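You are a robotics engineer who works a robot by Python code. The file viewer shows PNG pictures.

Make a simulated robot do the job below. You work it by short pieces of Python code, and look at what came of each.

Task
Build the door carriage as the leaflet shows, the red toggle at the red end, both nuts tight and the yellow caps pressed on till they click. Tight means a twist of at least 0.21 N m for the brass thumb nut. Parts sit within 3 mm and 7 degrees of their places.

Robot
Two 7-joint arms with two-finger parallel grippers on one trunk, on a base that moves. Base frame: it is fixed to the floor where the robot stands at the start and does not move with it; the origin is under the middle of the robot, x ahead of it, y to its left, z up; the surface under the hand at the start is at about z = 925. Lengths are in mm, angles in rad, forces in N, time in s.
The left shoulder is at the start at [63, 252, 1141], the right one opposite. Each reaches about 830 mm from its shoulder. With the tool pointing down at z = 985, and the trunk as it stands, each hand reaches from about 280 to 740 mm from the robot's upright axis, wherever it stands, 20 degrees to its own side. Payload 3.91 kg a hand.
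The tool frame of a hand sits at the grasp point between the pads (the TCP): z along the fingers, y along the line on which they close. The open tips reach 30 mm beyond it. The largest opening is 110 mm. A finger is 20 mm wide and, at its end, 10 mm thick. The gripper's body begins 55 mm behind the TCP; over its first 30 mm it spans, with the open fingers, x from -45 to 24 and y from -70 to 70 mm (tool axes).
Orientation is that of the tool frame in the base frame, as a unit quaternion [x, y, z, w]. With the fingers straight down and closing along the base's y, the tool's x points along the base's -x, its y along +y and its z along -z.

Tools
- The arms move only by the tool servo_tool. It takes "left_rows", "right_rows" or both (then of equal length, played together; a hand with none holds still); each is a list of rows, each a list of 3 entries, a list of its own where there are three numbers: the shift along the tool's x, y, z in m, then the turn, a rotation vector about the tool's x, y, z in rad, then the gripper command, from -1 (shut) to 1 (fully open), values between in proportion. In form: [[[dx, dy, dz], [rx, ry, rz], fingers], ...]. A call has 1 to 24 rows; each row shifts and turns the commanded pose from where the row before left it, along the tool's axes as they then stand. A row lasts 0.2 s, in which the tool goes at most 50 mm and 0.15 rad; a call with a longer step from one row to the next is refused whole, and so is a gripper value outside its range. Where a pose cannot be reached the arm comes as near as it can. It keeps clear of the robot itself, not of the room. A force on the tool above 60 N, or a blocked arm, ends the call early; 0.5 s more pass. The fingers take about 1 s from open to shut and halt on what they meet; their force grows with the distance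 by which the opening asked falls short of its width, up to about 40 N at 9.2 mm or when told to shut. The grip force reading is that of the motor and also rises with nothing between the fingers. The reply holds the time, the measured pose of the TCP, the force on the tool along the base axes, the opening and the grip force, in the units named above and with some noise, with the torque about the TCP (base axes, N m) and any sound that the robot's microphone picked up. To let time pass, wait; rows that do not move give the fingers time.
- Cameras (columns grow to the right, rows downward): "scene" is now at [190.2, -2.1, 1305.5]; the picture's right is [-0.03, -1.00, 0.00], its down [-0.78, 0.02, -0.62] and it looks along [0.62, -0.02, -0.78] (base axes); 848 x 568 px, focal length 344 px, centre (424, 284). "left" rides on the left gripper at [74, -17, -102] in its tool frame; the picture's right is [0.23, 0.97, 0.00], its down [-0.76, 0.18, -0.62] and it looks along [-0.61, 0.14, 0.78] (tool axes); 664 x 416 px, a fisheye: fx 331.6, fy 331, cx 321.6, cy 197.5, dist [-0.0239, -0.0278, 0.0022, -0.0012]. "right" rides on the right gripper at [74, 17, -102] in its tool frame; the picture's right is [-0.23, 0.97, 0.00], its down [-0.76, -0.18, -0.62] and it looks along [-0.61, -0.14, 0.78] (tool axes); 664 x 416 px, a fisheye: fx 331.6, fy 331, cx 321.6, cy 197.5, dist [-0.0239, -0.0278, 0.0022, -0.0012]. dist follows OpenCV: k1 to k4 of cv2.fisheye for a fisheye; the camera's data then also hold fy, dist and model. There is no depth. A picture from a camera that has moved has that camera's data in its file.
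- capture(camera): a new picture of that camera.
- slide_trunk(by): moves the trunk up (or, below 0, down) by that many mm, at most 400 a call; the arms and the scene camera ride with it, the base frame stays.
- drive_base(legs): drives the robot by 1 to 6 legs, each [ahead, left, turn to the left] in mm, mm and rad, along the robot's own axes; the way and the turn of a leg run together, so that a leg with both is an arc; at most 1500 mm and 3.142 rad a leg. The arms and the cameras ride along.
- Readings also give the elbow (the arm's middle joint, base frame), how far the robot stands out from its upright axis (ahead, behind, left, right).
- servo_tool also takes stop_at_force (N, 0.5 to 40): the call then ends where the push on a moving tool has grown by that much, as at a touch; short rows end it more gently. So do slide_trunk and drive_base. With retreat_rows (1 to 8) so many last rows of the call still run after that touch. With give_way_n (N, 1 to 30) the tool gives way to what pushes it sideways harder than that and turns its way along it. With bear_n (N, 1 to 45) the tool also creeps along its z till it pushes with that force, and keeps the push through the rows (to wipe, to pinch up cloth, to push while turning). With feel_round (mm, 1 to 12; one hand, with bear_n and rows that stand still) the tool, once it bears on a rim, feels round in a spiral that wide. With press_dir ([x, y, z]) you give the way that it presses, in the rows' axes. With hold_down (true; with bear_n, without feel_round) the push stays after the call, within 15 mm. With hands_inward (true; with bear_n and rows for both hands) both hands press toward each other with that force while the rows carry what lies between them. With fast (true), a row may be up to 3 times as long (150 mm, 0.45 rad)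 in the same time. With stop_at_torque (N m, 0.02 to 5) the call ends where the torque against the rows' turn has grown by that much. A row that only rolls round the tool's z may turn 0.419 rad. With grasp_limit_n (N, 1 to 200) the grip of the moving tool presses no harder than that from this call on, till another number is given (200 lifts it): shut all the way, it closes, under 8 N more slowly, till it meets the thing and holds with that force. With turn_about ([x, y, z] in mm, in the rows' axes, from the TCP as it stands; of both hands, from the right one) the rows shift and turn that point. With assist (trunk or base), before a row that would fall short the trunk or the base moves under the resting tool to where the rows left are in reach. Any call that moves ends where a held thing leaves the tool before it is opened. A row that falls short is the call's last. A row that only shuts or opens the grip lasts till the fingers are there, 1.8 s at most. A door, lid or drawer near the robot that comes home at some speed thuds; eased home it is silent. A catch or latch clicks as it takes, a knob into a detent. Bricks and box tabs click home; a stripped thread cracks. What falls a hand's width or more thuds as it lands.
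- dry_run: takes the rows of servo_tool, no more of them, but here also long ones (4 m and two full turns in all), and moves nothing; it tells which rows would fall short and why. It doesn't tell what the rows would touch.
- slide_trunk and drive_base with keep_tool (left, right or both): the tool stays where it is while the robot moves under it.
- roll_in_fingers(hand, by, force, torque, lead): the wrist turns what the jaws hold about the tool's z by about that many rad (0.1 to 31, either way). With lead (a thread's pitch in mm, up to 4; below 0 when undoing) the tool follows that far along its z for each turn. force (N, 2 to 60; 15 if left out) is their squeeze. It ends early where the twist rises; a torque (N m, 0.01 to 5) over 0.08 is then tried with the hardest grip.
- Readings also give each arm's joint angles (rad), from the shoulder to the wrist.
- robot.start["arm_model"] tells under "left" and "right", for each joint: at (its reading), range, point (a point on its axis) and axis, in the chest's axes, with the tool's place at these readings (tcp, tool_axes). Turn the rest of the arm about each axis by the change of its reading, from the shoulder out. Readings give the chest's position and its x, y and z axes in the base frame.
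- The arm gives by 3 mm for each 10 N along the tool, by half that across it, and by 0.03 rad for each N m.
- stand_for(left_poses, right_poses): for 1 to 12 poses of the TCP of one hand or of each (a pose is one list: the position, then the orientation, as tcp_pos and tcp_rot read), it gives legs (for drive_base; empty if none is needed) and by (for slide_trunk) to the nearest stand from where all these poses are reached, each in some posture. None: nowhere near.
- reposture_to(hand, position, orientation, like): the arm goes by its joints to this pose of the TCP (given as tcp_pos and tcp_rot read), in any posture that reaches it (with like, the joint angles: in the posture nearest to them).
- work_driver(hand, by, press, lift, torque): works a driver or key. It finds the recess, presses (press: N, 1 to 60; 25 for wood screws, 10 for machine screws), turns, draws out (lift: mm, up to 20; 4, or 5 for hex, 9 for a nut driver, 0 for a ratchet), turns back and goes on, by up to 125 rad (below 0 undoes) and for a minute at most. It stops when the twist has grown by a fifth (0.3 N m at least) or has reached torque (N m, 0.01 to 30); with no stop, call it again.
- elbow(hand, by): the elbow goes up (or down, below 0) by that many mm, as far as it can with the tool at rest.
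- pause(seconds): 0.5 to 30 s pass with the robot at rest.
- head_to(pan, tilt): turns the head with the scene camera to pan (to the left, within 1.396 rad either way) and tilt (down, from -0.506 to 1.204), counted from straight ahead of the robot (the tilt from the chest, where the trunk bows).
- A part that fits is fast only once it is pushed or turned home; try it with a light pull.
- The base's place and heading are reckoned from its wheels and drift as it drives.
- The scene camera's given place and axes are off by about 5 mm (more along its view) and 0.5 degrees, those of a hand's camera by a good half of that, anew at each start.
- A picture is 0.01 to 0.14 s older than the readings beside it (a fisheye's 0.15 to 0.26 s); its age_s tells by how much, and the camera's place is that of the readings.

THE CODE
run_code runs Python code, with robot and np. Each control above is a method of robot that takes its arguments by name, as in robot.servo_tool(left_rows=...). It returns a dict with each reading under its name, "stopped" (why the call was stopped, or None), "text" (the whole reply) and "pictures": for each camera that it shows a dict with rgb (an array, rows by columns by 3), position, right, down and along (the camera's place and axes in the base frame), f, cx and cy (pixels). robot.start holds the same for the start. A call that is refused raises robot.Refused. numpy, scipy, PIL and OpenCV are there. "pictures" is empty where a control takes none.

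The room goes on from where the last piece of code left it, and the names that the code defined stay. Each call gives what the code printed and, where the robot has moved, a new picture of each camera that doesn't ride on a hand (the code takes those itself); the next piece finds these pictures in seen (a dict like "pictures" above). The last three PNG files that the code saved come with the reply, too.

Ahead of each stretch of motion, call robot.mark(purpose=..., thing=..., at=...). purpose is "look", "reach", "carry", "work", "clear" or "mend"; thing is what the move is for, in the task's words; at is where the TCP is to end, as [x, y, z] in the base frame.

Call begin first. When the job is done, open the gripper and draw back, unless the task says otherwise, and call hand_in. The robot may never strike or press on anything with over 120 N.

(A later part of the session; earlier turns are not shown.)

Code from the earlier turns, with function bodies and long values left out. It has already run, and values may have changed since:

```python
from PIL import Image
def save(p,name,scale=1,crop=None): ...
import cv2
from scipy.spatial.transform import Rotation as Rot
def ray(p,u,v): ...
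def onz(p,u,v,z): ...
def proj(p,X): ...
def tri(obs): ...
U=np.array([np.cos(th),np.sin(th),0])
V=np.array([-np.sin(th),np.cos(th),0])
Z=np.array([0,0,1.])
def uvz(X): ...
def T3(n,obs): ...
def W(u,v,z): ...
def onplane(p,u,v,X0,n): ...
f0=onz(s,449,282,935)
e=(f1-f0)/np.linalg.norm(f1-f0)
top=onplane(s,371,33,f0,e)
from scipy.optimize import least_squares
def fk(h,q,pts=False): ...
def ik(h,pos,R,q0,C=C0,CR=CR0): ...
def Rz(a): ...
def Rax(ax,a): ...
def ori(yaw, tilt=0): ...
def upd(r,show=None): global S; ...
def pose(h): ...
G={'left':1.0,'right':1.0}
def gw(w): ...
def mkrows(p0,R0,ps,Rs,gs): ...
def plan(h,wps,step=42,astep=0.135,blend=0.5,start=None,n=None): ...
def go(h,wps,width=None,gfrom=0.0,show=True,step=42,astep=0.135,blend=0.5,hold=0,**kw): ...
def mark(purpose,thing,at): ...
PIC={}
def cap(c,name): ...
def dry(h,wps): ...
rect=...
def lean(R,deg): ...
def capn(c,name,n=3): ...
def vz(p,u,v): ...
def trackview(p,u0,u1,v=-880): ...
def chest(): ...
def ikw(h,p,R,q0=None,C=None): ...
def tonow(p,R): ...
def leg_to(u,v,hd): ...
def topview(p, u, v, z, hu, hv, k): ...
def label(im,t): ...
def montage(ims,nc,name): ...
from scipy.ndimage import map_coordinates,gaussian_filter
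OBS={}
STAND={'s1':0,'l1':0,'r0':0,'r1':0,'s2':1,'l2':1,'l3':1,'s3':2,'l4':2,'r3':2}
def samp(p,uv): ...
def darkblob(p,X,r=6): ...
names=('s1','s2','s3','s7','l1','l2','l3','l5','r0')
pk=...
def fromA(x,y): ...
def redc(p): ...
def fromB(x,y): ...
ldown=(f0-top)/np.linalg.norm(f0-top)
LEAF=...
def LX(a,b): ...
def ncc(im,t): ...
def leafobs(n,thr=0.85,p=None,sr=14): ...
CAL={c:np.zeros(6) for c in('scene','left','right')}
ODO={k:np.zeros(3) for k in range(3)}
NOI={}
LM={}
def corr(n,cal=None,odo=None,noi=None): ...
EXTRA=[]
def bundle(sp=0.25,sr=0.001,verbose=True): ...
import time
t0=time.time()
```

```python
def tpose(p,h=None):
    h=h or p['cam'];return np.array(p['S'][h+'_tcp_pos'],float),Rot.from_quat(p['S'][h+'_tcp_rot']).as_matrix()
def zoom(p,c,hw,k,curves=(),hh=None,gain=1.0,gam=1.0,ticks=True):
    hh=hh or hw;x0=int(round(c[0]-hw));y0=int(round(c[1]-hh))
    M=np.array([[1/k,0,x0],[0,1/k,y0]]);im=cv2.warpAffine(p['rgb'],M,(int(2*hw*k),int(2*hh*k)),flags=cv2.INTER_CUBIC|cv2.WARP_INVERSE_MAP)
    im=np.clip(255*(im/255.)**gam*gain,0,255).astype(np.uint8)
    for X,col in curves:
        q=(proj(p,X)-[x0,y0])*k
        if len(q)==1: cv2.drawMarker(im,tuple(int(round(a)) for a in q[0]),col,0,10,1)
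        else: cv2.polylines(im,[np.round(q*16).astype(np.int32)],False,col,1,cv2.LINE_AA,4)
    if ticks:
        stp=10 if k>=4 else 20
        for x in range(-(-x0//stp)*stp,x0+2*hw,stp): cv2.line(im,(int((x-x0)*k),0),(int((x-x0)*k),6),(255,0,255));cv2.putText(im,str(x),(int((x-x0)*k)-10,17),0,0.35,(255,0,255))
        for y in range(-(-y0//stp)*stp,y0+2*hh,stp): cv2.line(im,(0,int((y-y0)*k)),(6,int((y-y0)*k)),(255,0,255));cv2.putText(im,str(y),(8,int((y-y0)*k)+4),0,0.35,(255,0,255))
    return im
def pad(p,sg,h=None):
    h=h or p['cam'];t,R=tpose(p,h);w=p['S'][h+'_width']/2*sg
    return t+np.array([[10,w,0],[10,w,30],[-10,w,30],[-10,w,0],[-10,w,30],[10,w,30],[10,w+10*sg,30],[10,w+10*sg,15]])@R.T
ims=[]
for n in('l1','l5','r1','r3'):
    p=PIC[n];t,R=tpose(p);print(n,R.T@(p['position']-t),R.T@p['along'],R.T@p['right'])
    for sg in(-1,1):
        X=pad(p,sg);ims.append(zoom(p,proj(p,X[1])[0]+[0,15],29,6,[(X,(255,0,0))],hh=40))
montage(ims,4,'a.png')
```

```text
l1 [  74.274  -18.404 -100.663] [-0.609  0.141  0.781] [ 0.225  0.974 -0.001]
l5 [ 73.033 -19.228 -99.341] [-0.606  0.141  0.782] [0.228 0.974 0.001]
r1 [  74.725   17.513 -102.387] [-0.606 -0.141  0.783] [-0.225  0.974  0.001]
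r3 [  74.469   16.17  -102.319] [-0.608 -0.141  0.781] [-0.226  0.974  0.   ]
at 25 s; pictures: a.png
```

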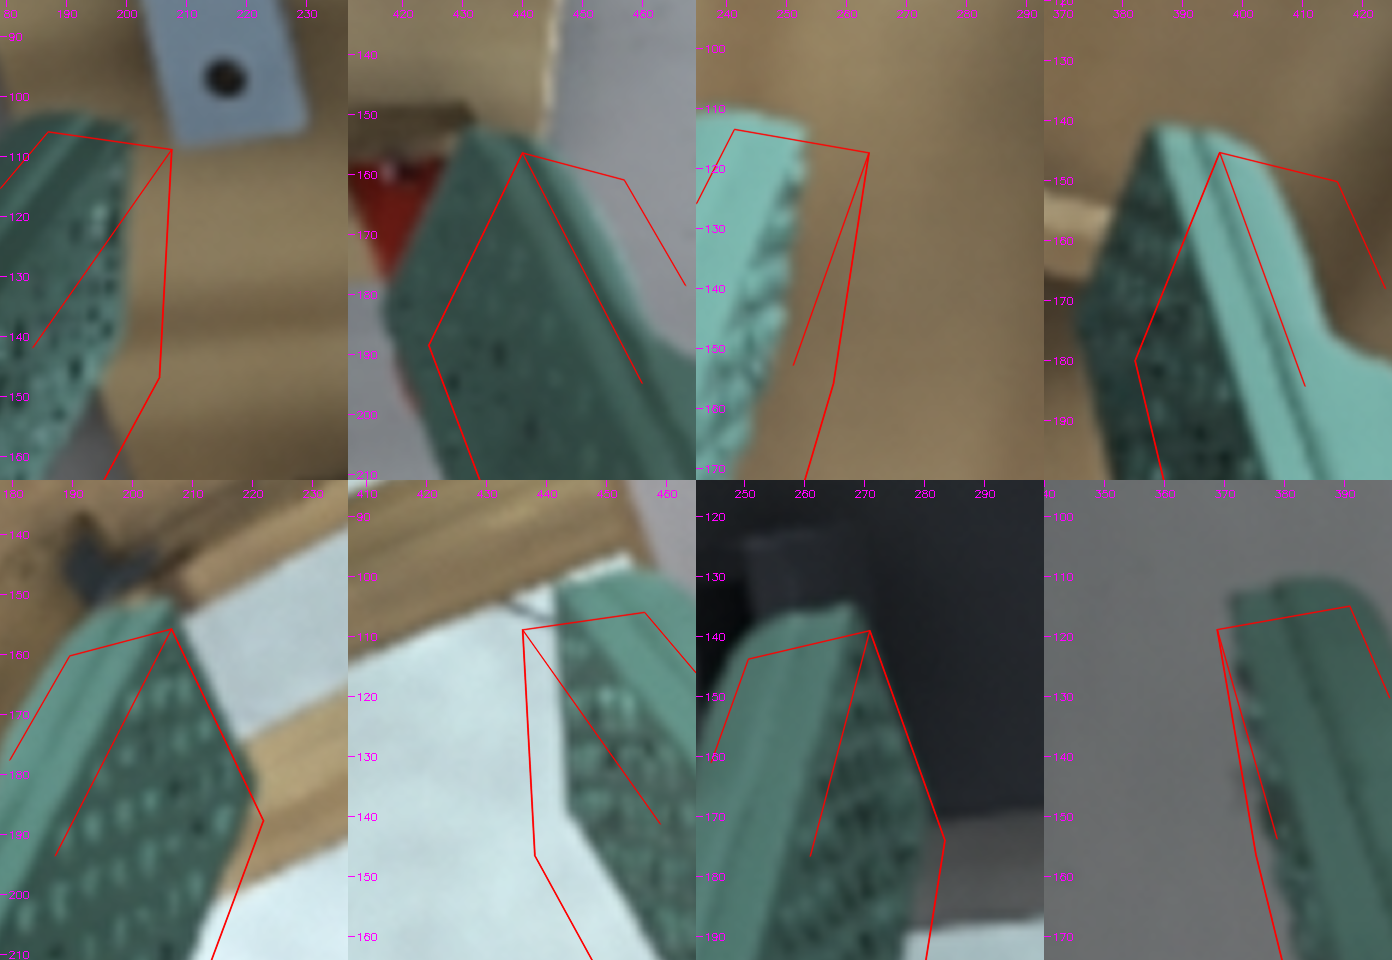

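```python
for n in PIC:
    p=PIC[n]
    if p['cam']=='scene': continue
    h=p['cam'];t,R=tpose(p);s_=p['S'];pf,Rf=fk(h,s_[h+'_joint angles']);CR=np.array(s_['chest axes']).T
    print(n,s_['time_s'],R.T@(p['position']-t),R.T@p['along'],R.T@p['right'],'cam',p['position'],'tcp',t,'fk-tcp',s_['chest position']+CR@pf-t)
for i in range(3):
    r=robot.dry_run(left_rows=[[[0,0,0],[0,0,0],G['left']]]);print({k:v for k,v in r.items() if k!='pictures'})
```

```text
l0 0.0 [  74.374  -18.404 -100.763] [-0.609  0.141  0.781] [ 0.225  0.974 -0.001] cam [ 314.2  173.8 1306.6] tcp [ 388.5  192.3 1205.8] fk-tcp [-1.464 -0.231  0.286]
r0 0.0 [  73.635   15.557 -101.922] [-0.608 -0.142  0.781] [-0.228  0.974 -0.   ] cam [ 342.5 -100.4 1273. ] tcp [ 415.9 -115.9 1170.9] fk-tcp [-0.54   0.695 -0.207]
r1 3.0 [  74.725   17.513 -102.387] [-0.606 -0.141  0.783] [-0.225  0.974  0.001] cam [ 341.  -264.6 1231.1] tcp [ 330.9 -340.8 1128.8] fk-tcp [-0.973  1.155  0.694]
l1 3.0 [  74.274  -18.404 -100.663] [-0.609  0.141  0.781] [ 0.225  0.974 -0.001] cam [ 314.1  173.8 1306.6] tcp [ 388.3  192.3 1205.9] fk-tcp [-1.456 -0.302  0.254]
l2 8.0 [  72.565  -16.309 -100.158] [-0.606  0.14   0.783] [0.228 0.974 0.002] cam [ 312.2  175.4 1305.1] tcp [ 385.1  191.8 1205.2] fk-tcp [1.803 0.54  0.133]
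l3 10.5 [  72.627  -18.246 -100.393] [-0.606  0.142  0.783] [0.228 0.974 0.   ] cam [ 333.6  298.7 1174.1] tcp [ 376.2  236.8 1073.9] fk-tcp [ 0.701  1.09  -0.193]
l4 15.7 [  72.458  -16.422 -101.532] [-0.606  0.141  0.783] [0.229 0.973 0.002] cam [ 334.   298.4 1174.4] tcp [ 375.   235.9 1073.2] fk-tcp [ 1.287 -0.254  1.011]
r2 15.7 [  71.731   16.669 -102.104] [-0.606 -0.143  0.782] [-0.229  0.974  0.001] cam [ 360.7 -469.5 1231.3] tcp [ 347.3 -542.2 1129.4] fk-tcp [-0.134 -1.311 -0.764]
r3 20.0 [  74.469   16.17  -102.319] [-0.608 -0.141  0.781] [-0.226  0.974  0.   ] cam [ 622.1 -387.8 1173. ] tcp [ 620.6 -422.  1050.1] fk-tcp [-0.032 -0.086  1.47 ]
l5 24.9 [ 73.033 -19.228 -99.341] [-0.606  0.141  0.782] [0.228 0.974 0.001] cam [ 331.7  299.6 1173.5] tcp [ 375.4  237.3 1074.6] fk-tcp [-0.851 -0.093 -0.442]
r4 24.9 [  73.159   15.499 -103.122] [-0.608 -0.141  0.781] [-0.226  0.974  0.   ] cam [ 618.9 -530.7 1172.3] tcp [ 614.8 -563.2 1049.2] fk-tcp [-0.496 -1.437  0.336]
{'stopped': None, 'text': 'every row is in reach', 'every row is in reach': ''}
{'stopped': None, 'text': 'every row is in reach', 'every row is in reach': ''}
{'stopped': None, 'text': 'every row is in reach', 'every row is in reach': ''}
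at 25 s; pictures: scene
```

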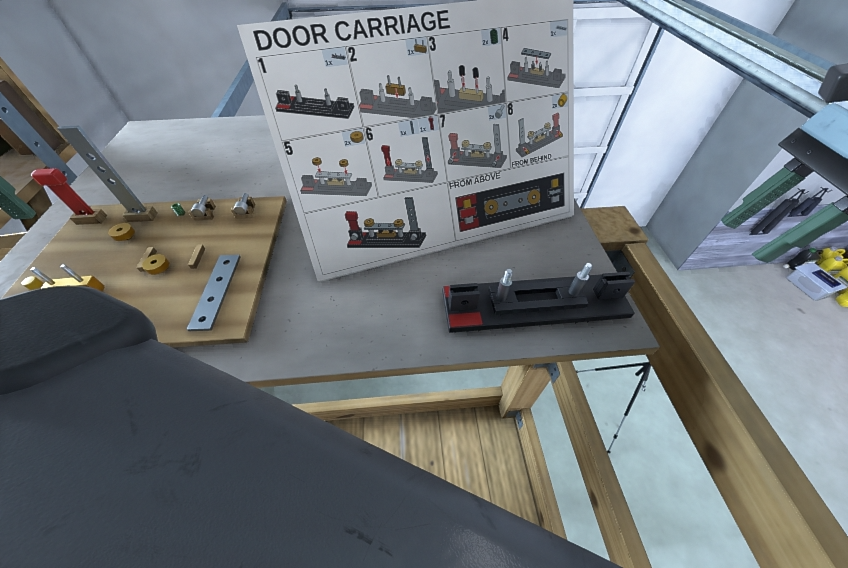

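```python
def orth(A):
    u_,_,v_=np.linalg.svd(A);return u_@v_
MNT={'left':(np.array([73.6,-17,-101.7]),orth(np.array([[.2275,.974,0.0],[-.762,.178,-.623],[-.607,.1415,.782]]).T)),
     'right':(np.array([73.6,17,-101.7]),orth(np.array([[-.2275,.974,0.0],[-.762,-.178,-.623],[-.607,-.1415,.782]]).T))}
for p in PIC.values():
    A=orth(np.stack([p['right'],p['down'],p['along']],1));p['right'],p['down'],p['along']=A.T
def cpose(p):
    o,A=MNT[p['cam']];R=orth(np.stack([p['right'],p['down'],p['along']],1))@A.T;return p['position']-R@o,R
CAL={c:np.zeros(7) for c in CAL}
def corr(n,cal=None,odo=None,noi=None):
    p=PIC[n];cal=(cal or CAL)[p['cam']];A=np.stack([p['right'],p['down'],p['along']],1)
    o=p['position']+A@cal[:3];A=A@Rot.from_rotvec(cal[3:6]).as_matrix()
    z=(NOI if noi is None else noi).get(n)
    if z is not None: o=o+z[:3];A=Rot.from_rotvec(z[3:]).as_matrix()@A
    if n in STAND:
        d=(odo or ODO)[STAND[n]];R=Rz(d[2]);o=R@o+[d[0],d[1],0];A=R@A
    return dict(p,position=o,right=A[:,0],down=A[:,1],along=A[:,2],f=p['f']*(1+cal[6]),fy=p.get('fy',p['f'])*(1+cal[6]))
for h,k in(('left','l1'),('right','r1')):
    o,A=MNT[h];PIC['T'+h]=dict(PIC[k],position=o,right=A[:,0],down=A[:,1],along=A[:,2])
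TIP={'left':[((10,-55.1,30),(201.5,104)),((-10,-55.1,30),(199.8,141.5)),((10,55.1,30),(432,151)),((-10,55.1,30),(416.5,183)),((10,-30.15,30),(254,112.5)),((10,30.15,30),(385.5,140.3)),((-10,30.15,30),(372.3,174))],
'right':[((10,-55.3,30),(206,150)),((-10,-55.3,30),(221.5,181.5)),((10,55.3,30),(442,102)),((-10,55.3,30),(443.5,139.5)),((10,-22.9,30),(268.5,134)),((-10,-22.9,30),(280.3,168.5)),((10,22.9,30),(370.5,112.5))]}
def tipres(cal,lm): return np.concatenate([(proj(corr('T'+h,cal,None,{}),[a for a,b in TIP[h]])-[b for a,b in TIP[h]]).ravel()/1.3 for h in TIP])
EXTRA=[tipres]
def bundle(sp=0.25,sr=0.001,verbose=True,sf=0.01):
    pics=sorted({k[0] for k in OBS});lms=sorted({k[1] for k in OBS if sum(1 for q in OBS if q[1]==k[1])>1})
    for lm in lms:
        if lm not in LM: LM[lm]=tri([(corr(n),*OBS[n,l][:2]) for n,l in OBS if l==lm])[0]
    cams=list(CAL);sts=list(ODO)
    x0=np.concatenate([CAL[c] for c in cams]+[ODO[k] for k in sts]+[NOI.get(n,np.zeros(6)) for n in pics]+[LM[l] for l in lms])
    sc=np.concatenate([[4,4,6,.009,.009,.009,sf],[2.5,2.5,3.5,.005,.005,.005,sf],[2.5,2.5,3.5,.005,.005,.005,sf]]+[[4,4,.008]]*len(sts)+[[sp]*3+[sr]*3]*len(pics))
    by={n:[l for l in lms if (n,l) in OBS] for n in pics};ob={n:np.array([OBS[n,l] for l in by[n]]) for n in pics}
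    def un(x):
        cal={c:x[7*i:7*i+7] for i,c in enumerate(cams)};o=21
        odo={k:x[o+3*i:o+3*i+3] for i,k in enumerate(sts)};o+=3*len(sts)
        noi={n:x[o+6*i:o+6*i+6] for i,n in enumerate(pics)};o+=6*len(pics)
        return cal,odo,noi,{l:x[o+3*i:o+3*i+3] for i,l in enumerate(lms)}
    def f(x):
        cal,odo,noi,lm=un(x);res=[x[:len(sc)]/sc]
        for n in pics:
            if by[n]:
                r=((proj(corr(n,cal,odo,noi),[lm[l] for l in by[n]])-ob[n][:,:2])/ob[n][:,2:]).ravel()
                res.append(r*np.sqrt(2/(np.sqrt(1+r*r/4)+1)))
        for g in EXTRA: res.append(np.atleast_1d(g(cal,lm)))
        return np.concatenate(res)
    r=least_squares(f,x0,x_scale=np.r_[sc,np.ones(3*len(lms))],max_nfev=15)
    cal,odo,noi,lm=un(r.x);CAL.update(cal);ODO.update(odo);NOI.update(noi);LM.update(lm)
    sd=un(np.sqrt(np.diag(np.linalg.pinv(r.jac.T@r.jac))));print('cost',round(r.cost,1))
    for c in cams: print(c,CAL[c][:3],np.degrees(CAL[c][3:6]),'f%',round(CAL[c][6]*100,2),'+-',sd[0][c][:3],round(sd[0][c][6]*100,2))
    if verbose:
        print(ODO)
        for n in pics:
            if by[n]:
                d=np.linalg.norm(proj(corr(n),[lm[l] for l in by[n]])-ob[n][:,:2],axis=1);print(n,len(d),'rms %.2f'%np.sqrt((d**2).mean()),'worst',by[n][d.argmax()],'%.2f'%d.max(),NOI[n][:3].round(2),(NOI[n][3:]*1000).round(1))
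        for l in lms:
            if not l.startswith(('Lf','t_')): print(l,uvz(LM[l]).round(1),sd[3][l].round(1))
bundle(sf=1e-4,verbose=False);print(uvz(LM['nB']),uvz(LM['shR']))
bundle(sp=.05,sr=.0001,verbose=False);print(uvz(LM['nB']),uvz(LM['shR']))
bundle();print(tipres(CAL,LM))
```

```text
cost 84.4
scene [ 3.786  5.84  -1.636] [-0.032  0.037  0.202] f% -0.0 +- [0.56  0.817 0.552] 0.01
left [ 2.101  2.686 -3.076] [ 0.333  0.245 -0.183] f% -0.0 +- [0.397 0.411 0.643] 0.01
right [-0.479  3.184  1.549] [ 0.422 -0.136 -0.263] f% -0.0 +- [0.377 0.417 0.576] 0.01
[473.397   6.787 949.323] [ 374.241 -558.699  977.936]
cost 199.3
scene [ 3.635  4.572 -0.434] [ 0.007 -0.076  0.255] f% -0.9 +- [0.412 0.696 1.459] 0.33
left [ 0.338  1.953 -1.256] [ 0.036  0.889 -0.264] f% -1.23 +- [0.439 0.38  0.88 ] 0.21
right [-0.901  2.393  3.148] [-0.036  0.045 -0.157] f% -0.91 +- [0.382 0.378 0.728] 0.16
[473.95    8.512 951.996] [ 375.253 -559.458  978.385]
cost 70.2
scene [ 3.523  5.327 -0.974] [-0.05   0.041  0.215] f% -0.54 +- [0.576 0.894 1.708] 0.37
left [ 1.238  2.374 -1.011] [ 0.254  0.494 -0.199] f% -0.86 +- [0.48  0.423 0.892] 0.23
right [0.411 2.787 2.836] [ 0.262 -0.396 -0.258] f% -0.78 +- [0.445 0.424 0.769] 0.18
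{0: array([-1.187,  1.386,  0.001]), 1: array([-1.738,  1.511,  0.001]), 2: array([-1.368, -0.456,  0.001])}
l1 13 rms 0.12 worst nA 0.20 [-0.23 -0.08 -0.13] [-0.2  1.5 -0.7]
l2 13 rms 0.22 worst red 0.61 [-0.02  0.05  0.07] [-0.1 -0.4  0.7]
l3 2 rms 0.67 worst nB 0.92 [ 0.25 -0.05  0.18] [-0.8 -1.1  0.8]
l4 2 rms 0.12 worst nB 0.16 [-0.16  0.05 -0.13] [ 0.4  0.8 -0.2]
l5 2 rms 0.12 worst nA 0.17 [0.11 0.08 0.07] [ 0.3 -0.6  0.2]
r0 10 rms 0.30 worst Lf3 0.50 [ 0.05  0.01 -0.04] [ 0.1 -0.3 -2.4]
r1 8 rms 0.60 worst shR 1.04 [0.2  0.42 0.01] [ 1.6 -0.3  2.7]
r3 6 rms 0.38 worst shR 0.91 [-0.1  -0.34 -0.04] [-1.2  0.5 -0.1]
s1 27 rms 0.16 worst pkFL 0.47 [-0.02 -0.34 -0.09] [-1.6  0.4 -2.1]
s2 23 rms 0.17 worst pkFL 0.53 [-0.23  0.    0.05] [-0.4  1.  -0. ]
s3 29 rms 0.13 worst stR 0.26 [ 0.26  0.29 -0.03] [ 1.  -0.9  1.5]
s7 29 rms 0.19 worst shR 0.51 [-0.09 -0.09  0.07] [ 0.6 -0.2  0.6]
h1 [473.6 -86.9 940.3] [0.5 0.5 0.7]
h2 [442.7 -85.5 940.2] [0.4 0.5 0.7]
h3 [408.7 -84.1 940.1] [0.4 0.5 0.7]
h4 [377.6 -82.7 940. ] [0.4 0.5 0.7]
nA [545.6  85.3 951.2] [0.6 0.5 0.8]
nB [473.4   7.5 950.3] [0.5 0.5 0.7]
pkFL [ 354.  -451.   945.6] [1.1 0.8 1.5]
pkFR [ 353.9 -570.1  946.9] [0.8 0.7 0.9]
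red [ 350.4 -412.4  936.5] [0.7 0.6 0.9]
shL [ 373.9 -463.6  977.5] [1.2 0.8 1.4]
shR [ 374.1 -559.   978.5] [0.8 0.6 0.9]
stL [ 375.1 -463.2  997.3] [1.2 0.7 1.3]
stR [ 374.7 -558.7  998.7] [0.8 0.6 0.8]
[ 0.817  0.009  0.379 -0.014 -1.205  0.8   -0.96   0.753  0.917  0.194 -1.272 -0.176 -1.319  0.197  0.34  -0.455  0.313  0.526 -0.955 -0.458 -0.484
  0.411  0.363 -0.201  1.13   0.812 -0.49   0.268]
at 25 s; pictures: none, as the robot has not moved
```

```python
def grid(im,u,v,hu,hv,k,st=10,full=False):
    im=np.ascontiguousarray(im)
    for a in range(int(np.ceil((u-hu)/st))*st,int(u+hu)+1,st):
        j=int(round((u+hu-a)*k));cv2.line(im,(0,j),(8,j),(255,0,255));cv2.putText(im,str(a),(9,j+4),0,0.35,(255,0,255))
        for b in range(int(np.ceil((v-hv)/st))*st,int(v+hv)+1,st): cv2.circle(im,(int(round((v+hv-b)*k)),j),1,(0,255,255),-1)
    for b in range(int(np.ceil((v-hv)/st))*st,int(v+hv)+1,st):
        i=int(round((v+hv-b)*k));cv2.line(im,(i,im.shape[0]-8),(i,im.shape[0]),(255,0,255));cv2.putText(im,str(b),(i-14,im.shape[0]-10),0,0.35,(255,0,255))
    return im
def tv(n,u,v,z,hu,hv,k,gam=1,gain=1):
    im=topview(corr(n),u,v,z,hu,hv,k);im=np.clip(255*(im/255.)**gam*gain,0,255).astype(np.uint8)
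    return label(grid(im,u,v,hu,hv,k),'      %s z%.1f'%(n,z))
montage([tv(n,440,95,958,25,42,8) for n in('s1','s2','s3','l1','l4','l5')],2,'a.png')
montage([tv(n,374,-511,946,25,42,8,0.7,1.5) for n in('s1','s3','s7','r1','r3')],2,'b.png')
```

```text
at 25 s; pictures: a.png, b.png
```

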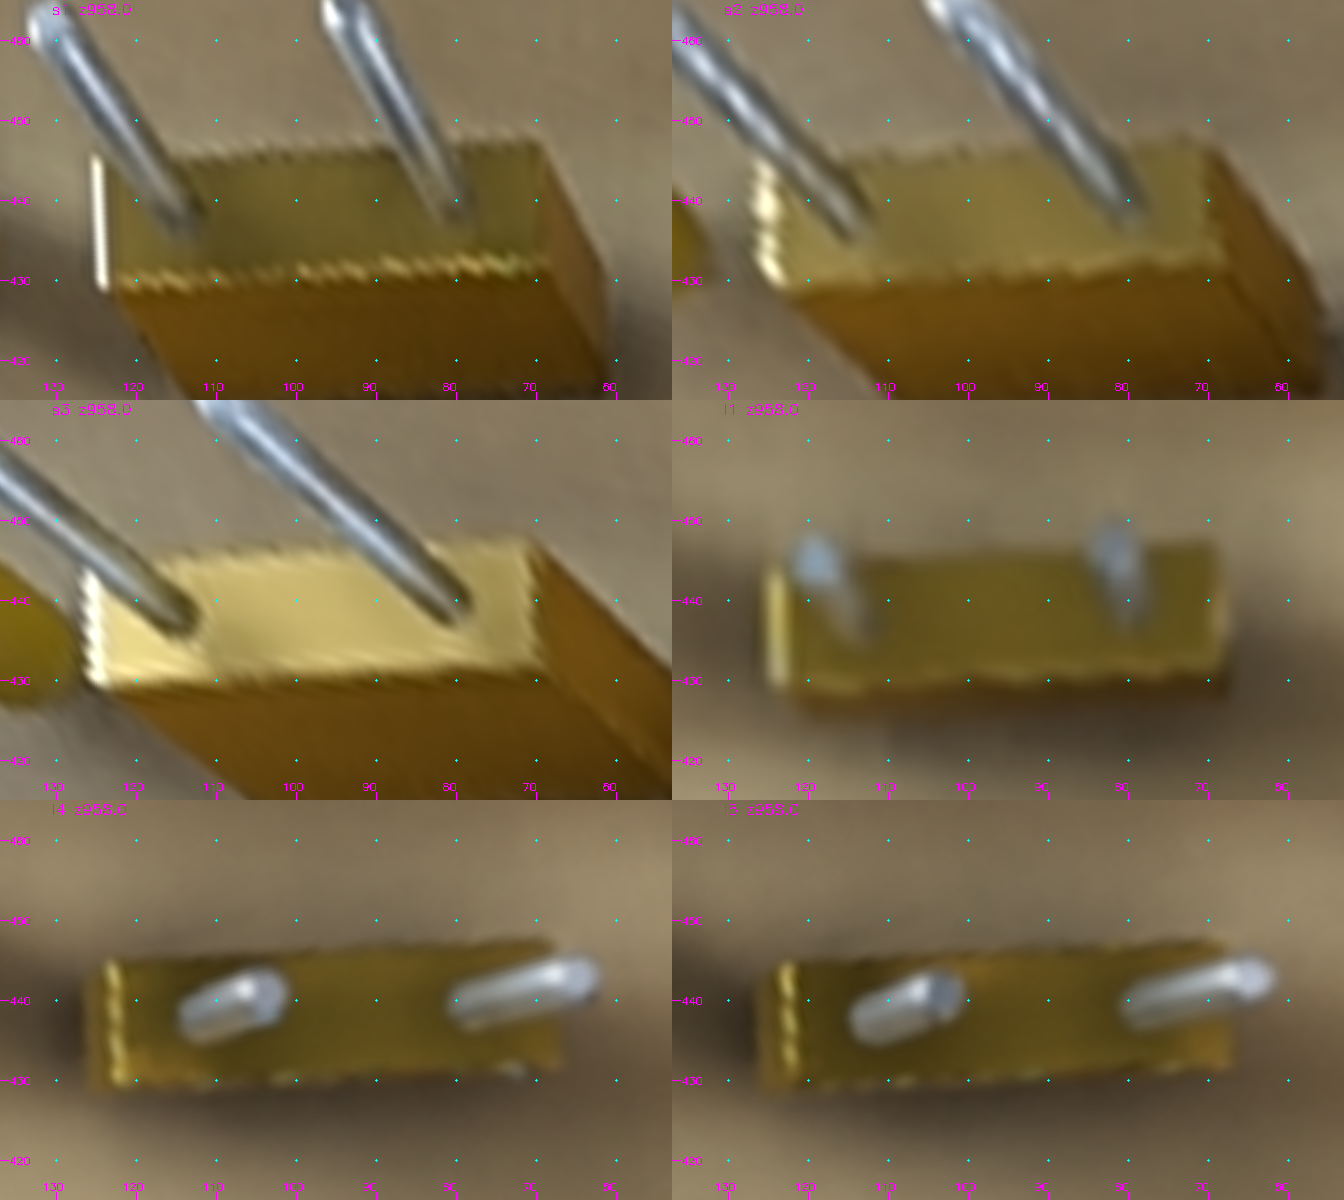

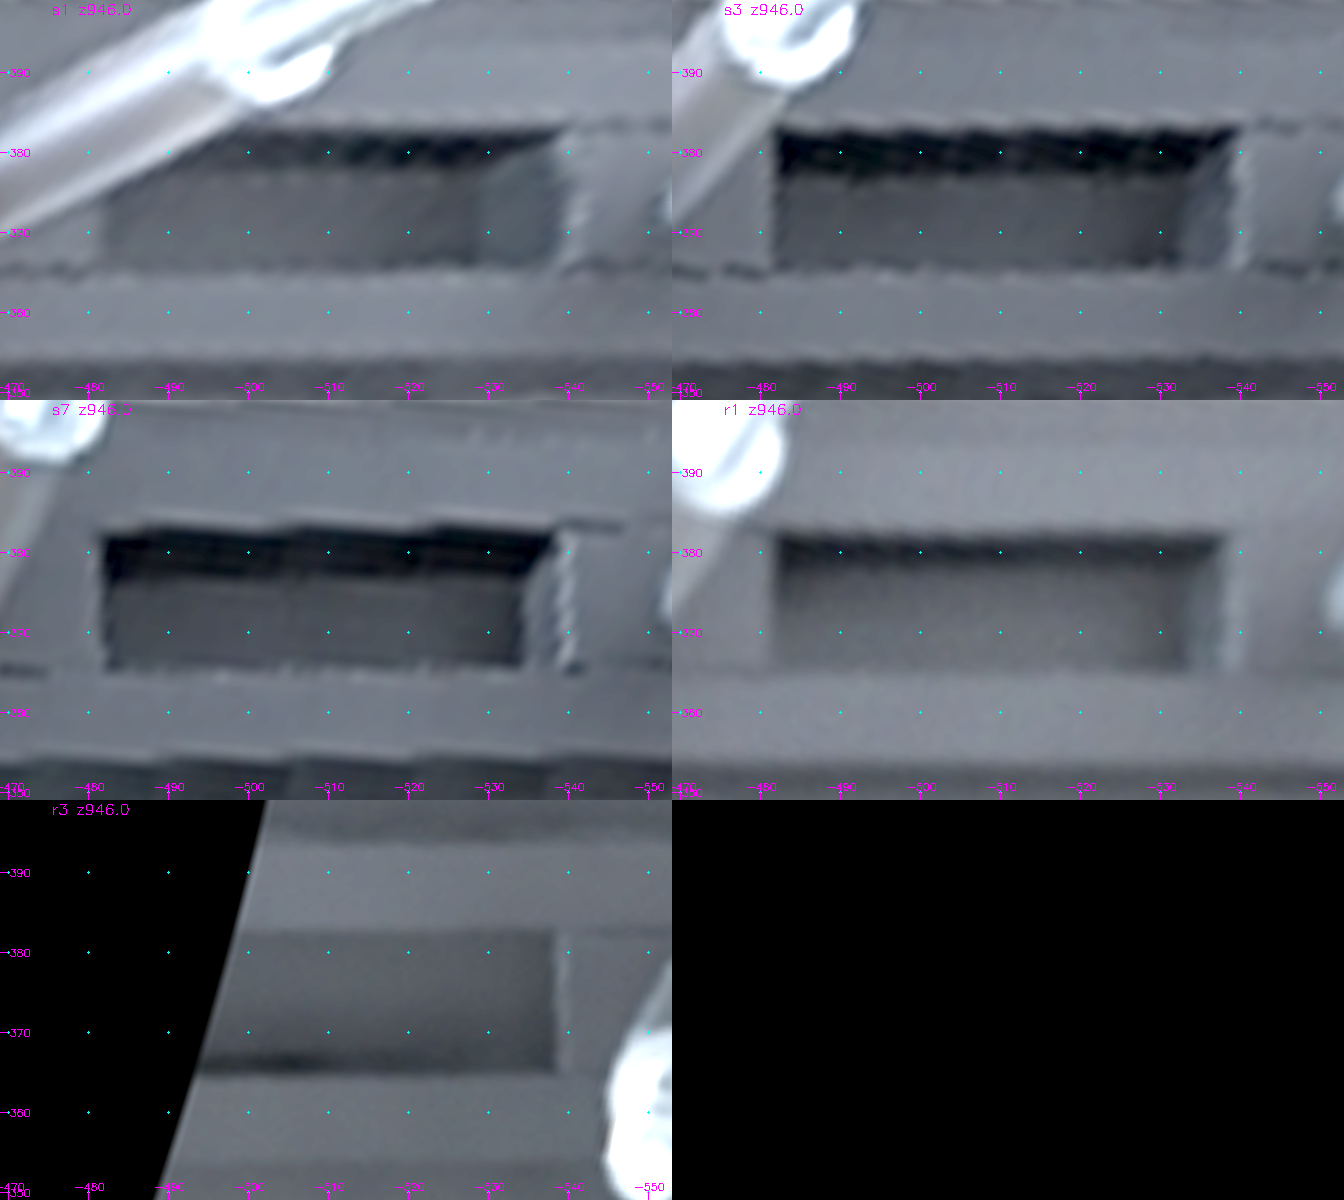

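```python
def pose(h): return cpose(cap(h,'_'+h))
def capn(c,name,n=3):
    ps=[cap(c,name) for i in range(n)];p=ps[-1]
    p['rgb']=np.clip(np.mean([q['rgb'].astype(float) for q in ps],0)+.5,0,255).astype(np.uint8)
    p['right'],p['down'],p['along']=orth(np.stack([p['right'],p['down'],p['along']],1)).T
    NOI.pop(name,None)
    return p
tp=W(438.2,95.5,980)
mark('reach','brass block',tp)
go('left',[(tp+40*Z,ori(-87.3)),(tp,None)],width=36,step=30,hold=1)
l6=capn('left','l6');s8=capn('scene','s8');save(l6,'l.png',2)
montage([tv(n,440,95,959.5,25,42,8) for n in('l5','l6')],2,'a.png')
```

```text
left uvz [439.655  95.866 983.2  ] F [-0.55  -0.327  0.3  ] M [-0.009  0.004  0.01 ] w 36.4 g 0.1
  t 26.2 stopped None ["left joints allow a turn about the tool's z of: [2.094, -3.84]", 'stops so far: 1']
  rows 6 err [1.026 1.529 1.59 ] [0.034 0.187 0.064]
at 26 s; pictures: scene, l.png, a.png
```

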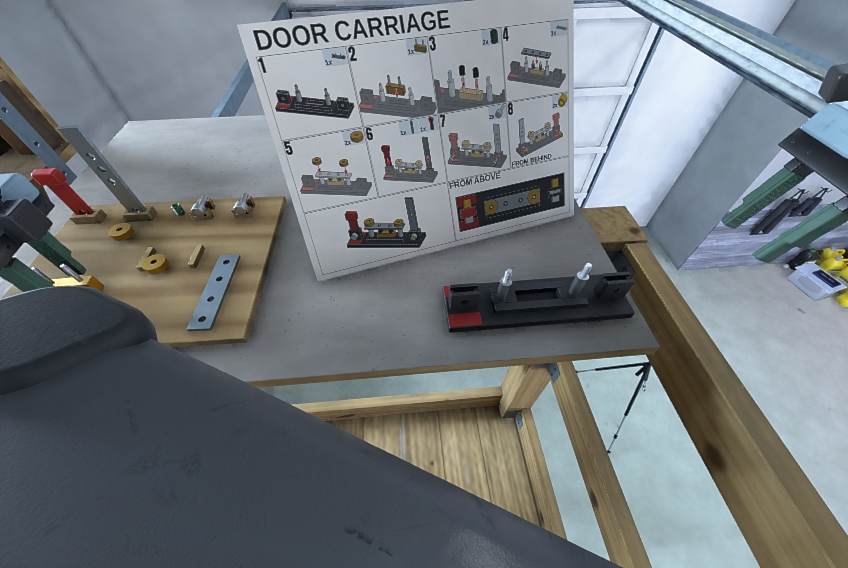

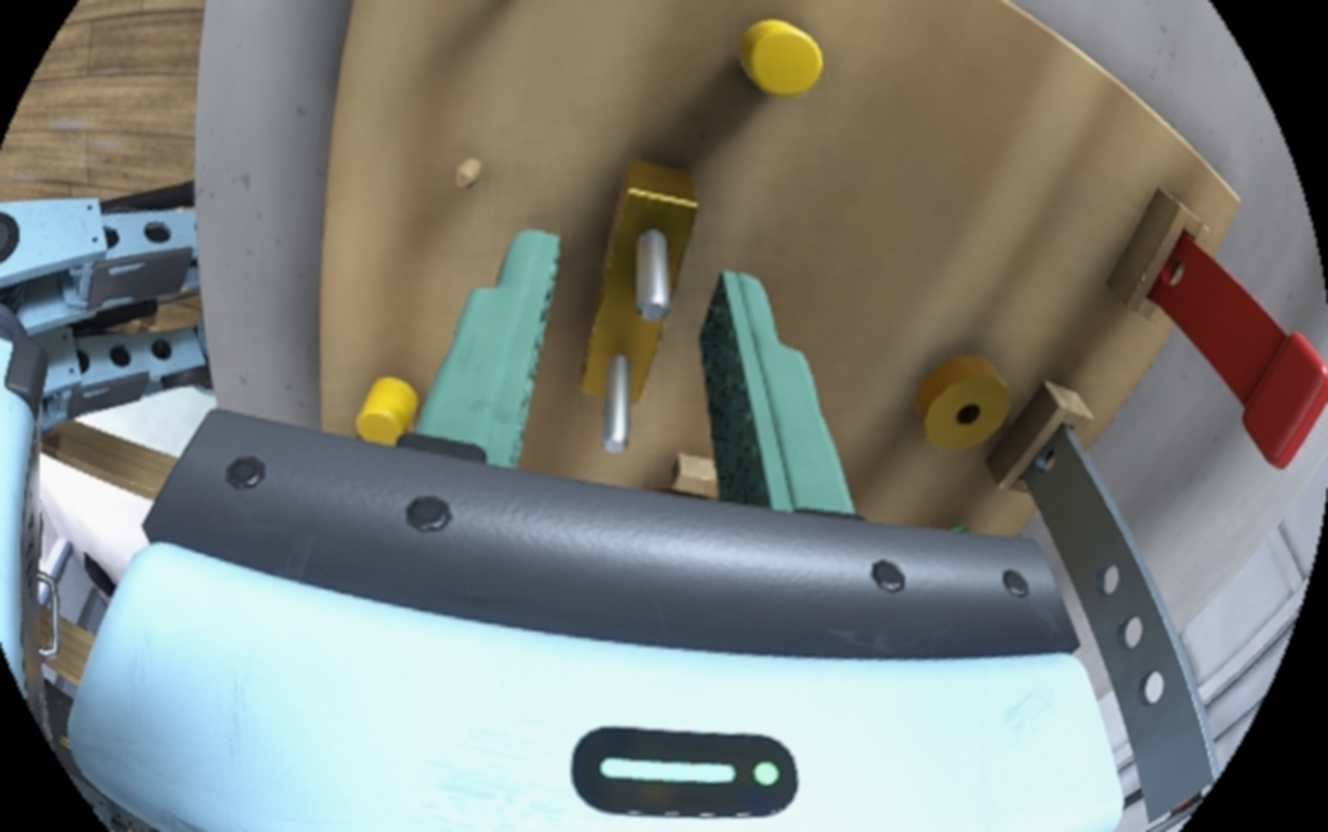

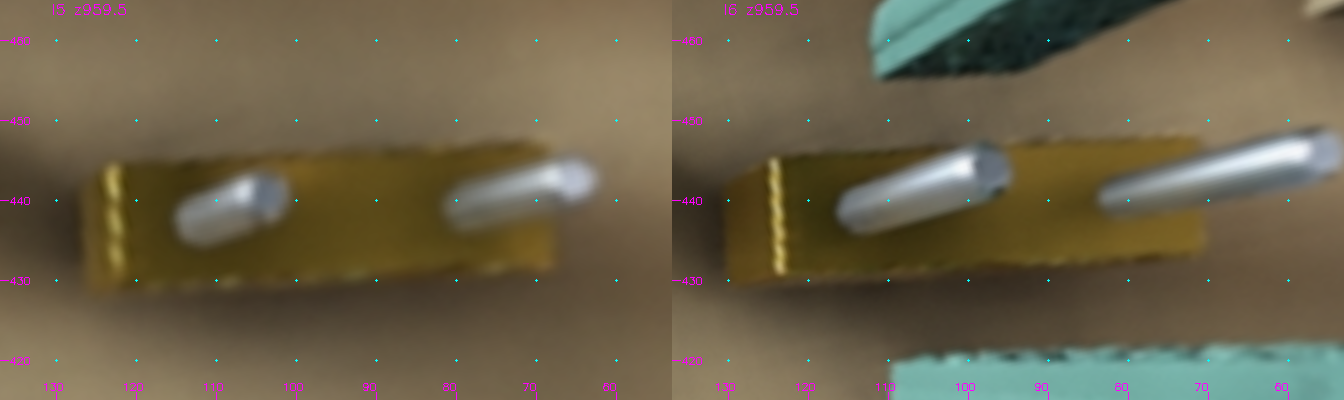

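```python
old=PIC['l6'];PIC['l6old']=old
l6=capn('left','l6');print(uvz(cpose(old)[0]),uvz(cpose(l6)[0]),l6['age_s'])
time.sleep(0.5)
l7=capn('left','l7');print(uvz(cpose(l7)[0]),l7['age_s'])
montage([tv(n,440,95,959.5,25,42,8) for n in('l5','l6old','l6','l7')],2,'a.png')
```

```text
[439.226  97.029 981.59 ] [439.226  97.029 981.59 ] 0.232
[439.226  97.029 981.59 ] 0.232
at 26 s; pictures: a.png
```

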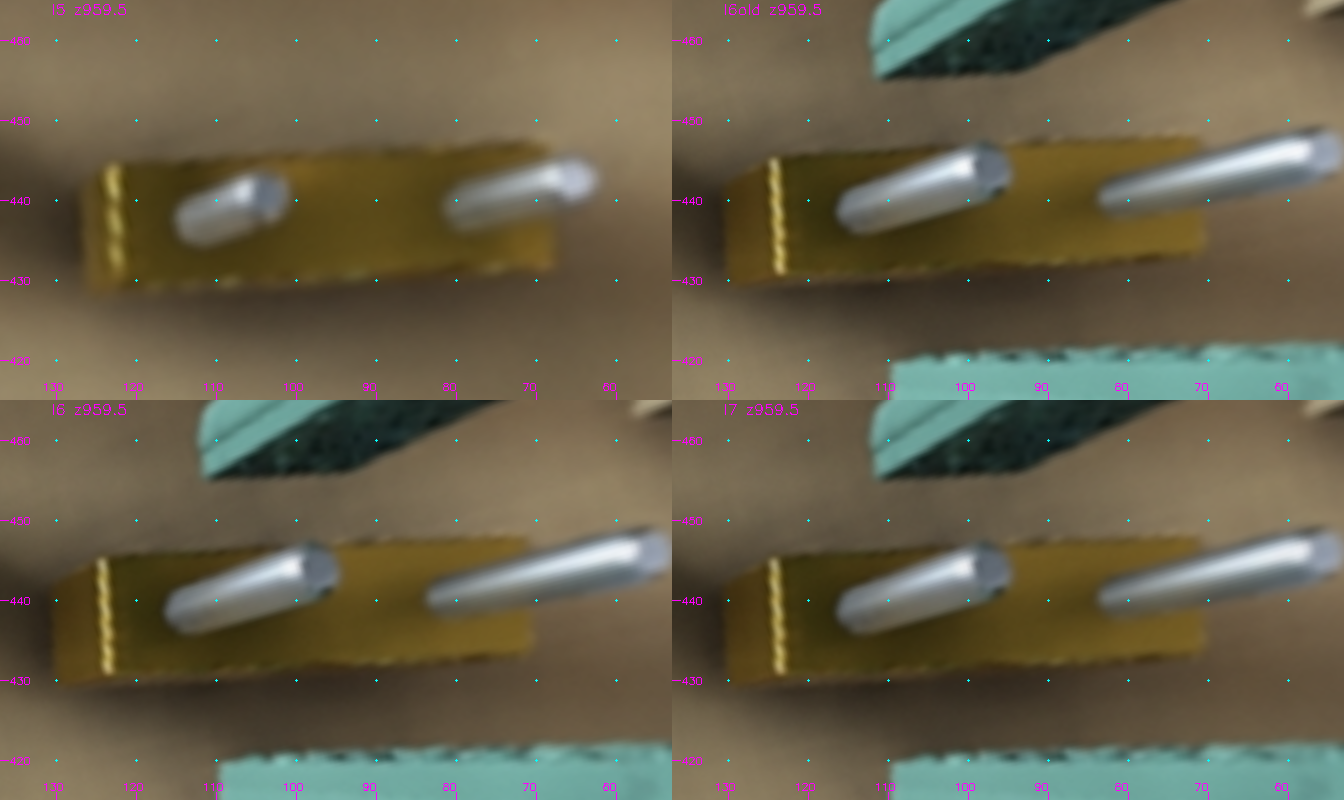

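```python
upd(robot.pause(seconds=0.5),['left'])
l7=capn('left','l7');print(uvz(cpose(l7)[0]),l7['age_s'])
montage([tv(n,440,95,959.5,25,42,8) for n in('l5','l7')],2,'a.png')
```

```text
left uvz [439.655  95.866 983.6  ] F [ 0.526 -0.305 -0.3  ] M [-0.006  0.013 -0.02 ] w 36.4 g 0.1
  t 26.7 stopped None ['stops so far: 1']
[439.219  97.03  981.932] 0.211
at 27 s; pictures: scene, a.png
```

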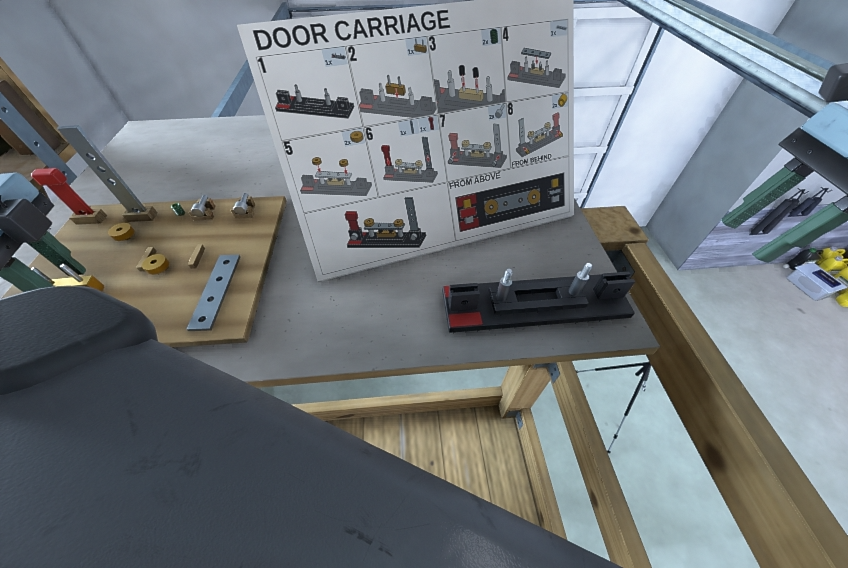

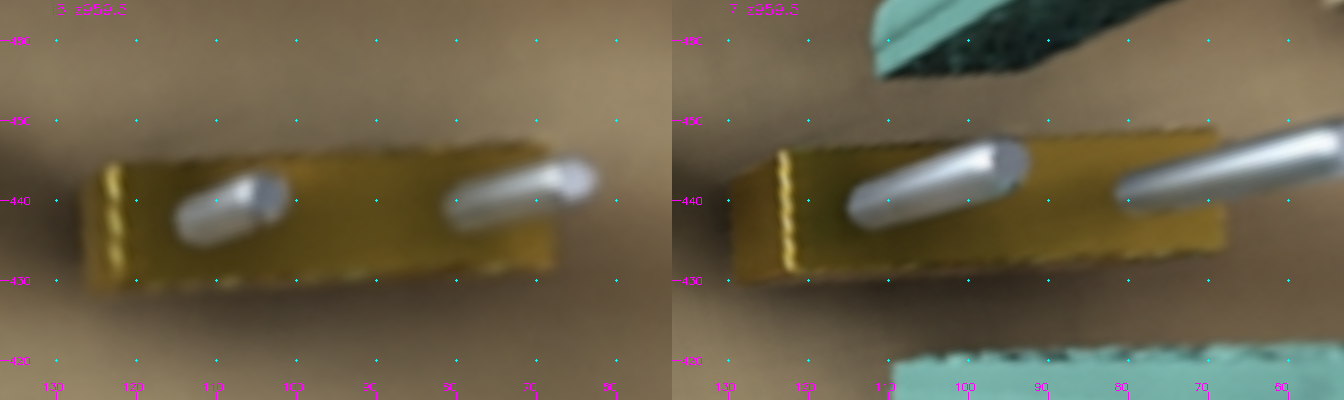

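```python
LP=np.array([LM[k] for k in LM if k.startswith('Lf')]);Lc=LP.mean(0);Ln=np.linalg.svd(LP-Lc)[2][2];Ln*=-np.sign(Ln@U)
Ltl=onplane(corr('s7'),238,25,Lc,Ln);Lbl=onplane(corr('s7'),318,281,Lc,Ln);Lbr=onplane(corr('s7'),574,214,Lc,Ln);Le=(Lbr-Lbl)/np.linalg.norm(Lbr-Lbl);Lu=(Ltl-Lbl)/np.linalg.norm(Ltl-Lbl)
print(uvz(Ln),uvz(Ltl),uvz(Lbl),uvz(Lbr))
HP=np.array([[x,y,z] for x in(-45,24) for y in(-72,72) for z in(-55,-85)]+[[x,y,-110] for x in(-50,35) for y in(-72,72)]+[[x,y,30] for x in(-10,10) for y in(-30,30)]+[[x,y,z] for x in(60,105) for y in(-42,8) for z in(-90,-135)]+[[55*np.cos(a),55*np.sin(a),z] for a in np.arange(8)*np.pi/4 for z in(-150,-235)])
def leafclear(ps,Rs):
    m=1e9
    for p,R in zip(ps,Rs):
        X=p+HP@R.T-Lbl;a=X@Le;b=X@Lu;c=X@Ln
        out=np.hypot(np.maximum(0,np.maximum(-a,a-425)),np.maximum(0,b-305))
        m=min(m,np.where(out>0,np.hypot(out,np.maximum(c,0)),c).min())
    return round(m)
def check(h,wps,**k):
    p0,R0,ps,Rs=plan(h,wps,**k);t=robot.dry_run(**{h+'_rows':mkrows(p0,R0,ps[:24],Rs[:24],[G[h]]*24)})['text']
    c=leafclear(ps,Rs);print(len(ps),'rows; leaflet',c,t[:300]);return 'short' not in t and c>12
def grip(h,w,d=(0,0,0),n=2,**kw):
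    p,R=pose(h);g=gw(w);rows=[[[float(x) for x in R.T@W(*d)/1000],[0,0,0],G[h]]] if any(d) else []
    r=upd(robot.servo_tool(**{h+'_rows':rows+[[[0,0,0],[0,0,0],g]]*n},**kw),[h]);G[h]=g;return r
grip('left',0,(0.7,-1.2,-2))
l8=capn('left','l8');print(uvz(cpose(l8)[0]))
wp=[(W(440,95,1035),None),(W(445,-20,1060),ori(-90)),(W(435,-150,1060),None),(W(405,-270,1060),None),(W(374,-510.5,1058),None)]
if check('left',wp):
    mark('carry','brass block',wp[-1][0])
    go('left',wp,hold=3)
    l9=capn('left','l9');s9=capn('scene','s9');save(l9,'l.png',2)
```

```text
[-0.836 -0.21   0.507] [ 584.146 -180.179 1188.448] [ 436.185 -217.878  928.524] [ 540.489 -625.335  931.921]
left uvz [441.468  95.291 982.1  ] F [ 0.351  0.081 -0.2  ] M [-0.036 -0.04   0.02 ] w 15.5 g 39.4
  t 27.6 stopped None ["left joints allow a turn about the tool's z of: [2.094, -3.84]", 'stops so far: 1']
[439.891  95.363 979.556]
18 rows; leaflet 31 every row is in reach
left uvz [ 372.802 -512.373 1058.1  ] F [-0.386 -0.175 -1.9  ] M [-0.007 -0.019  0.02 ] w 15.4 g 40.2
  t 31.9 stopped None ["left joints allow a turn about the tool's z of: [3.142, -2.793]", 'stops so far: 1']
  rows 21 err [-2.204 -1.727 -0.141] [ 0.133 -0.098 -0.009]
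at 32 s; pictures: scene, l.png
```

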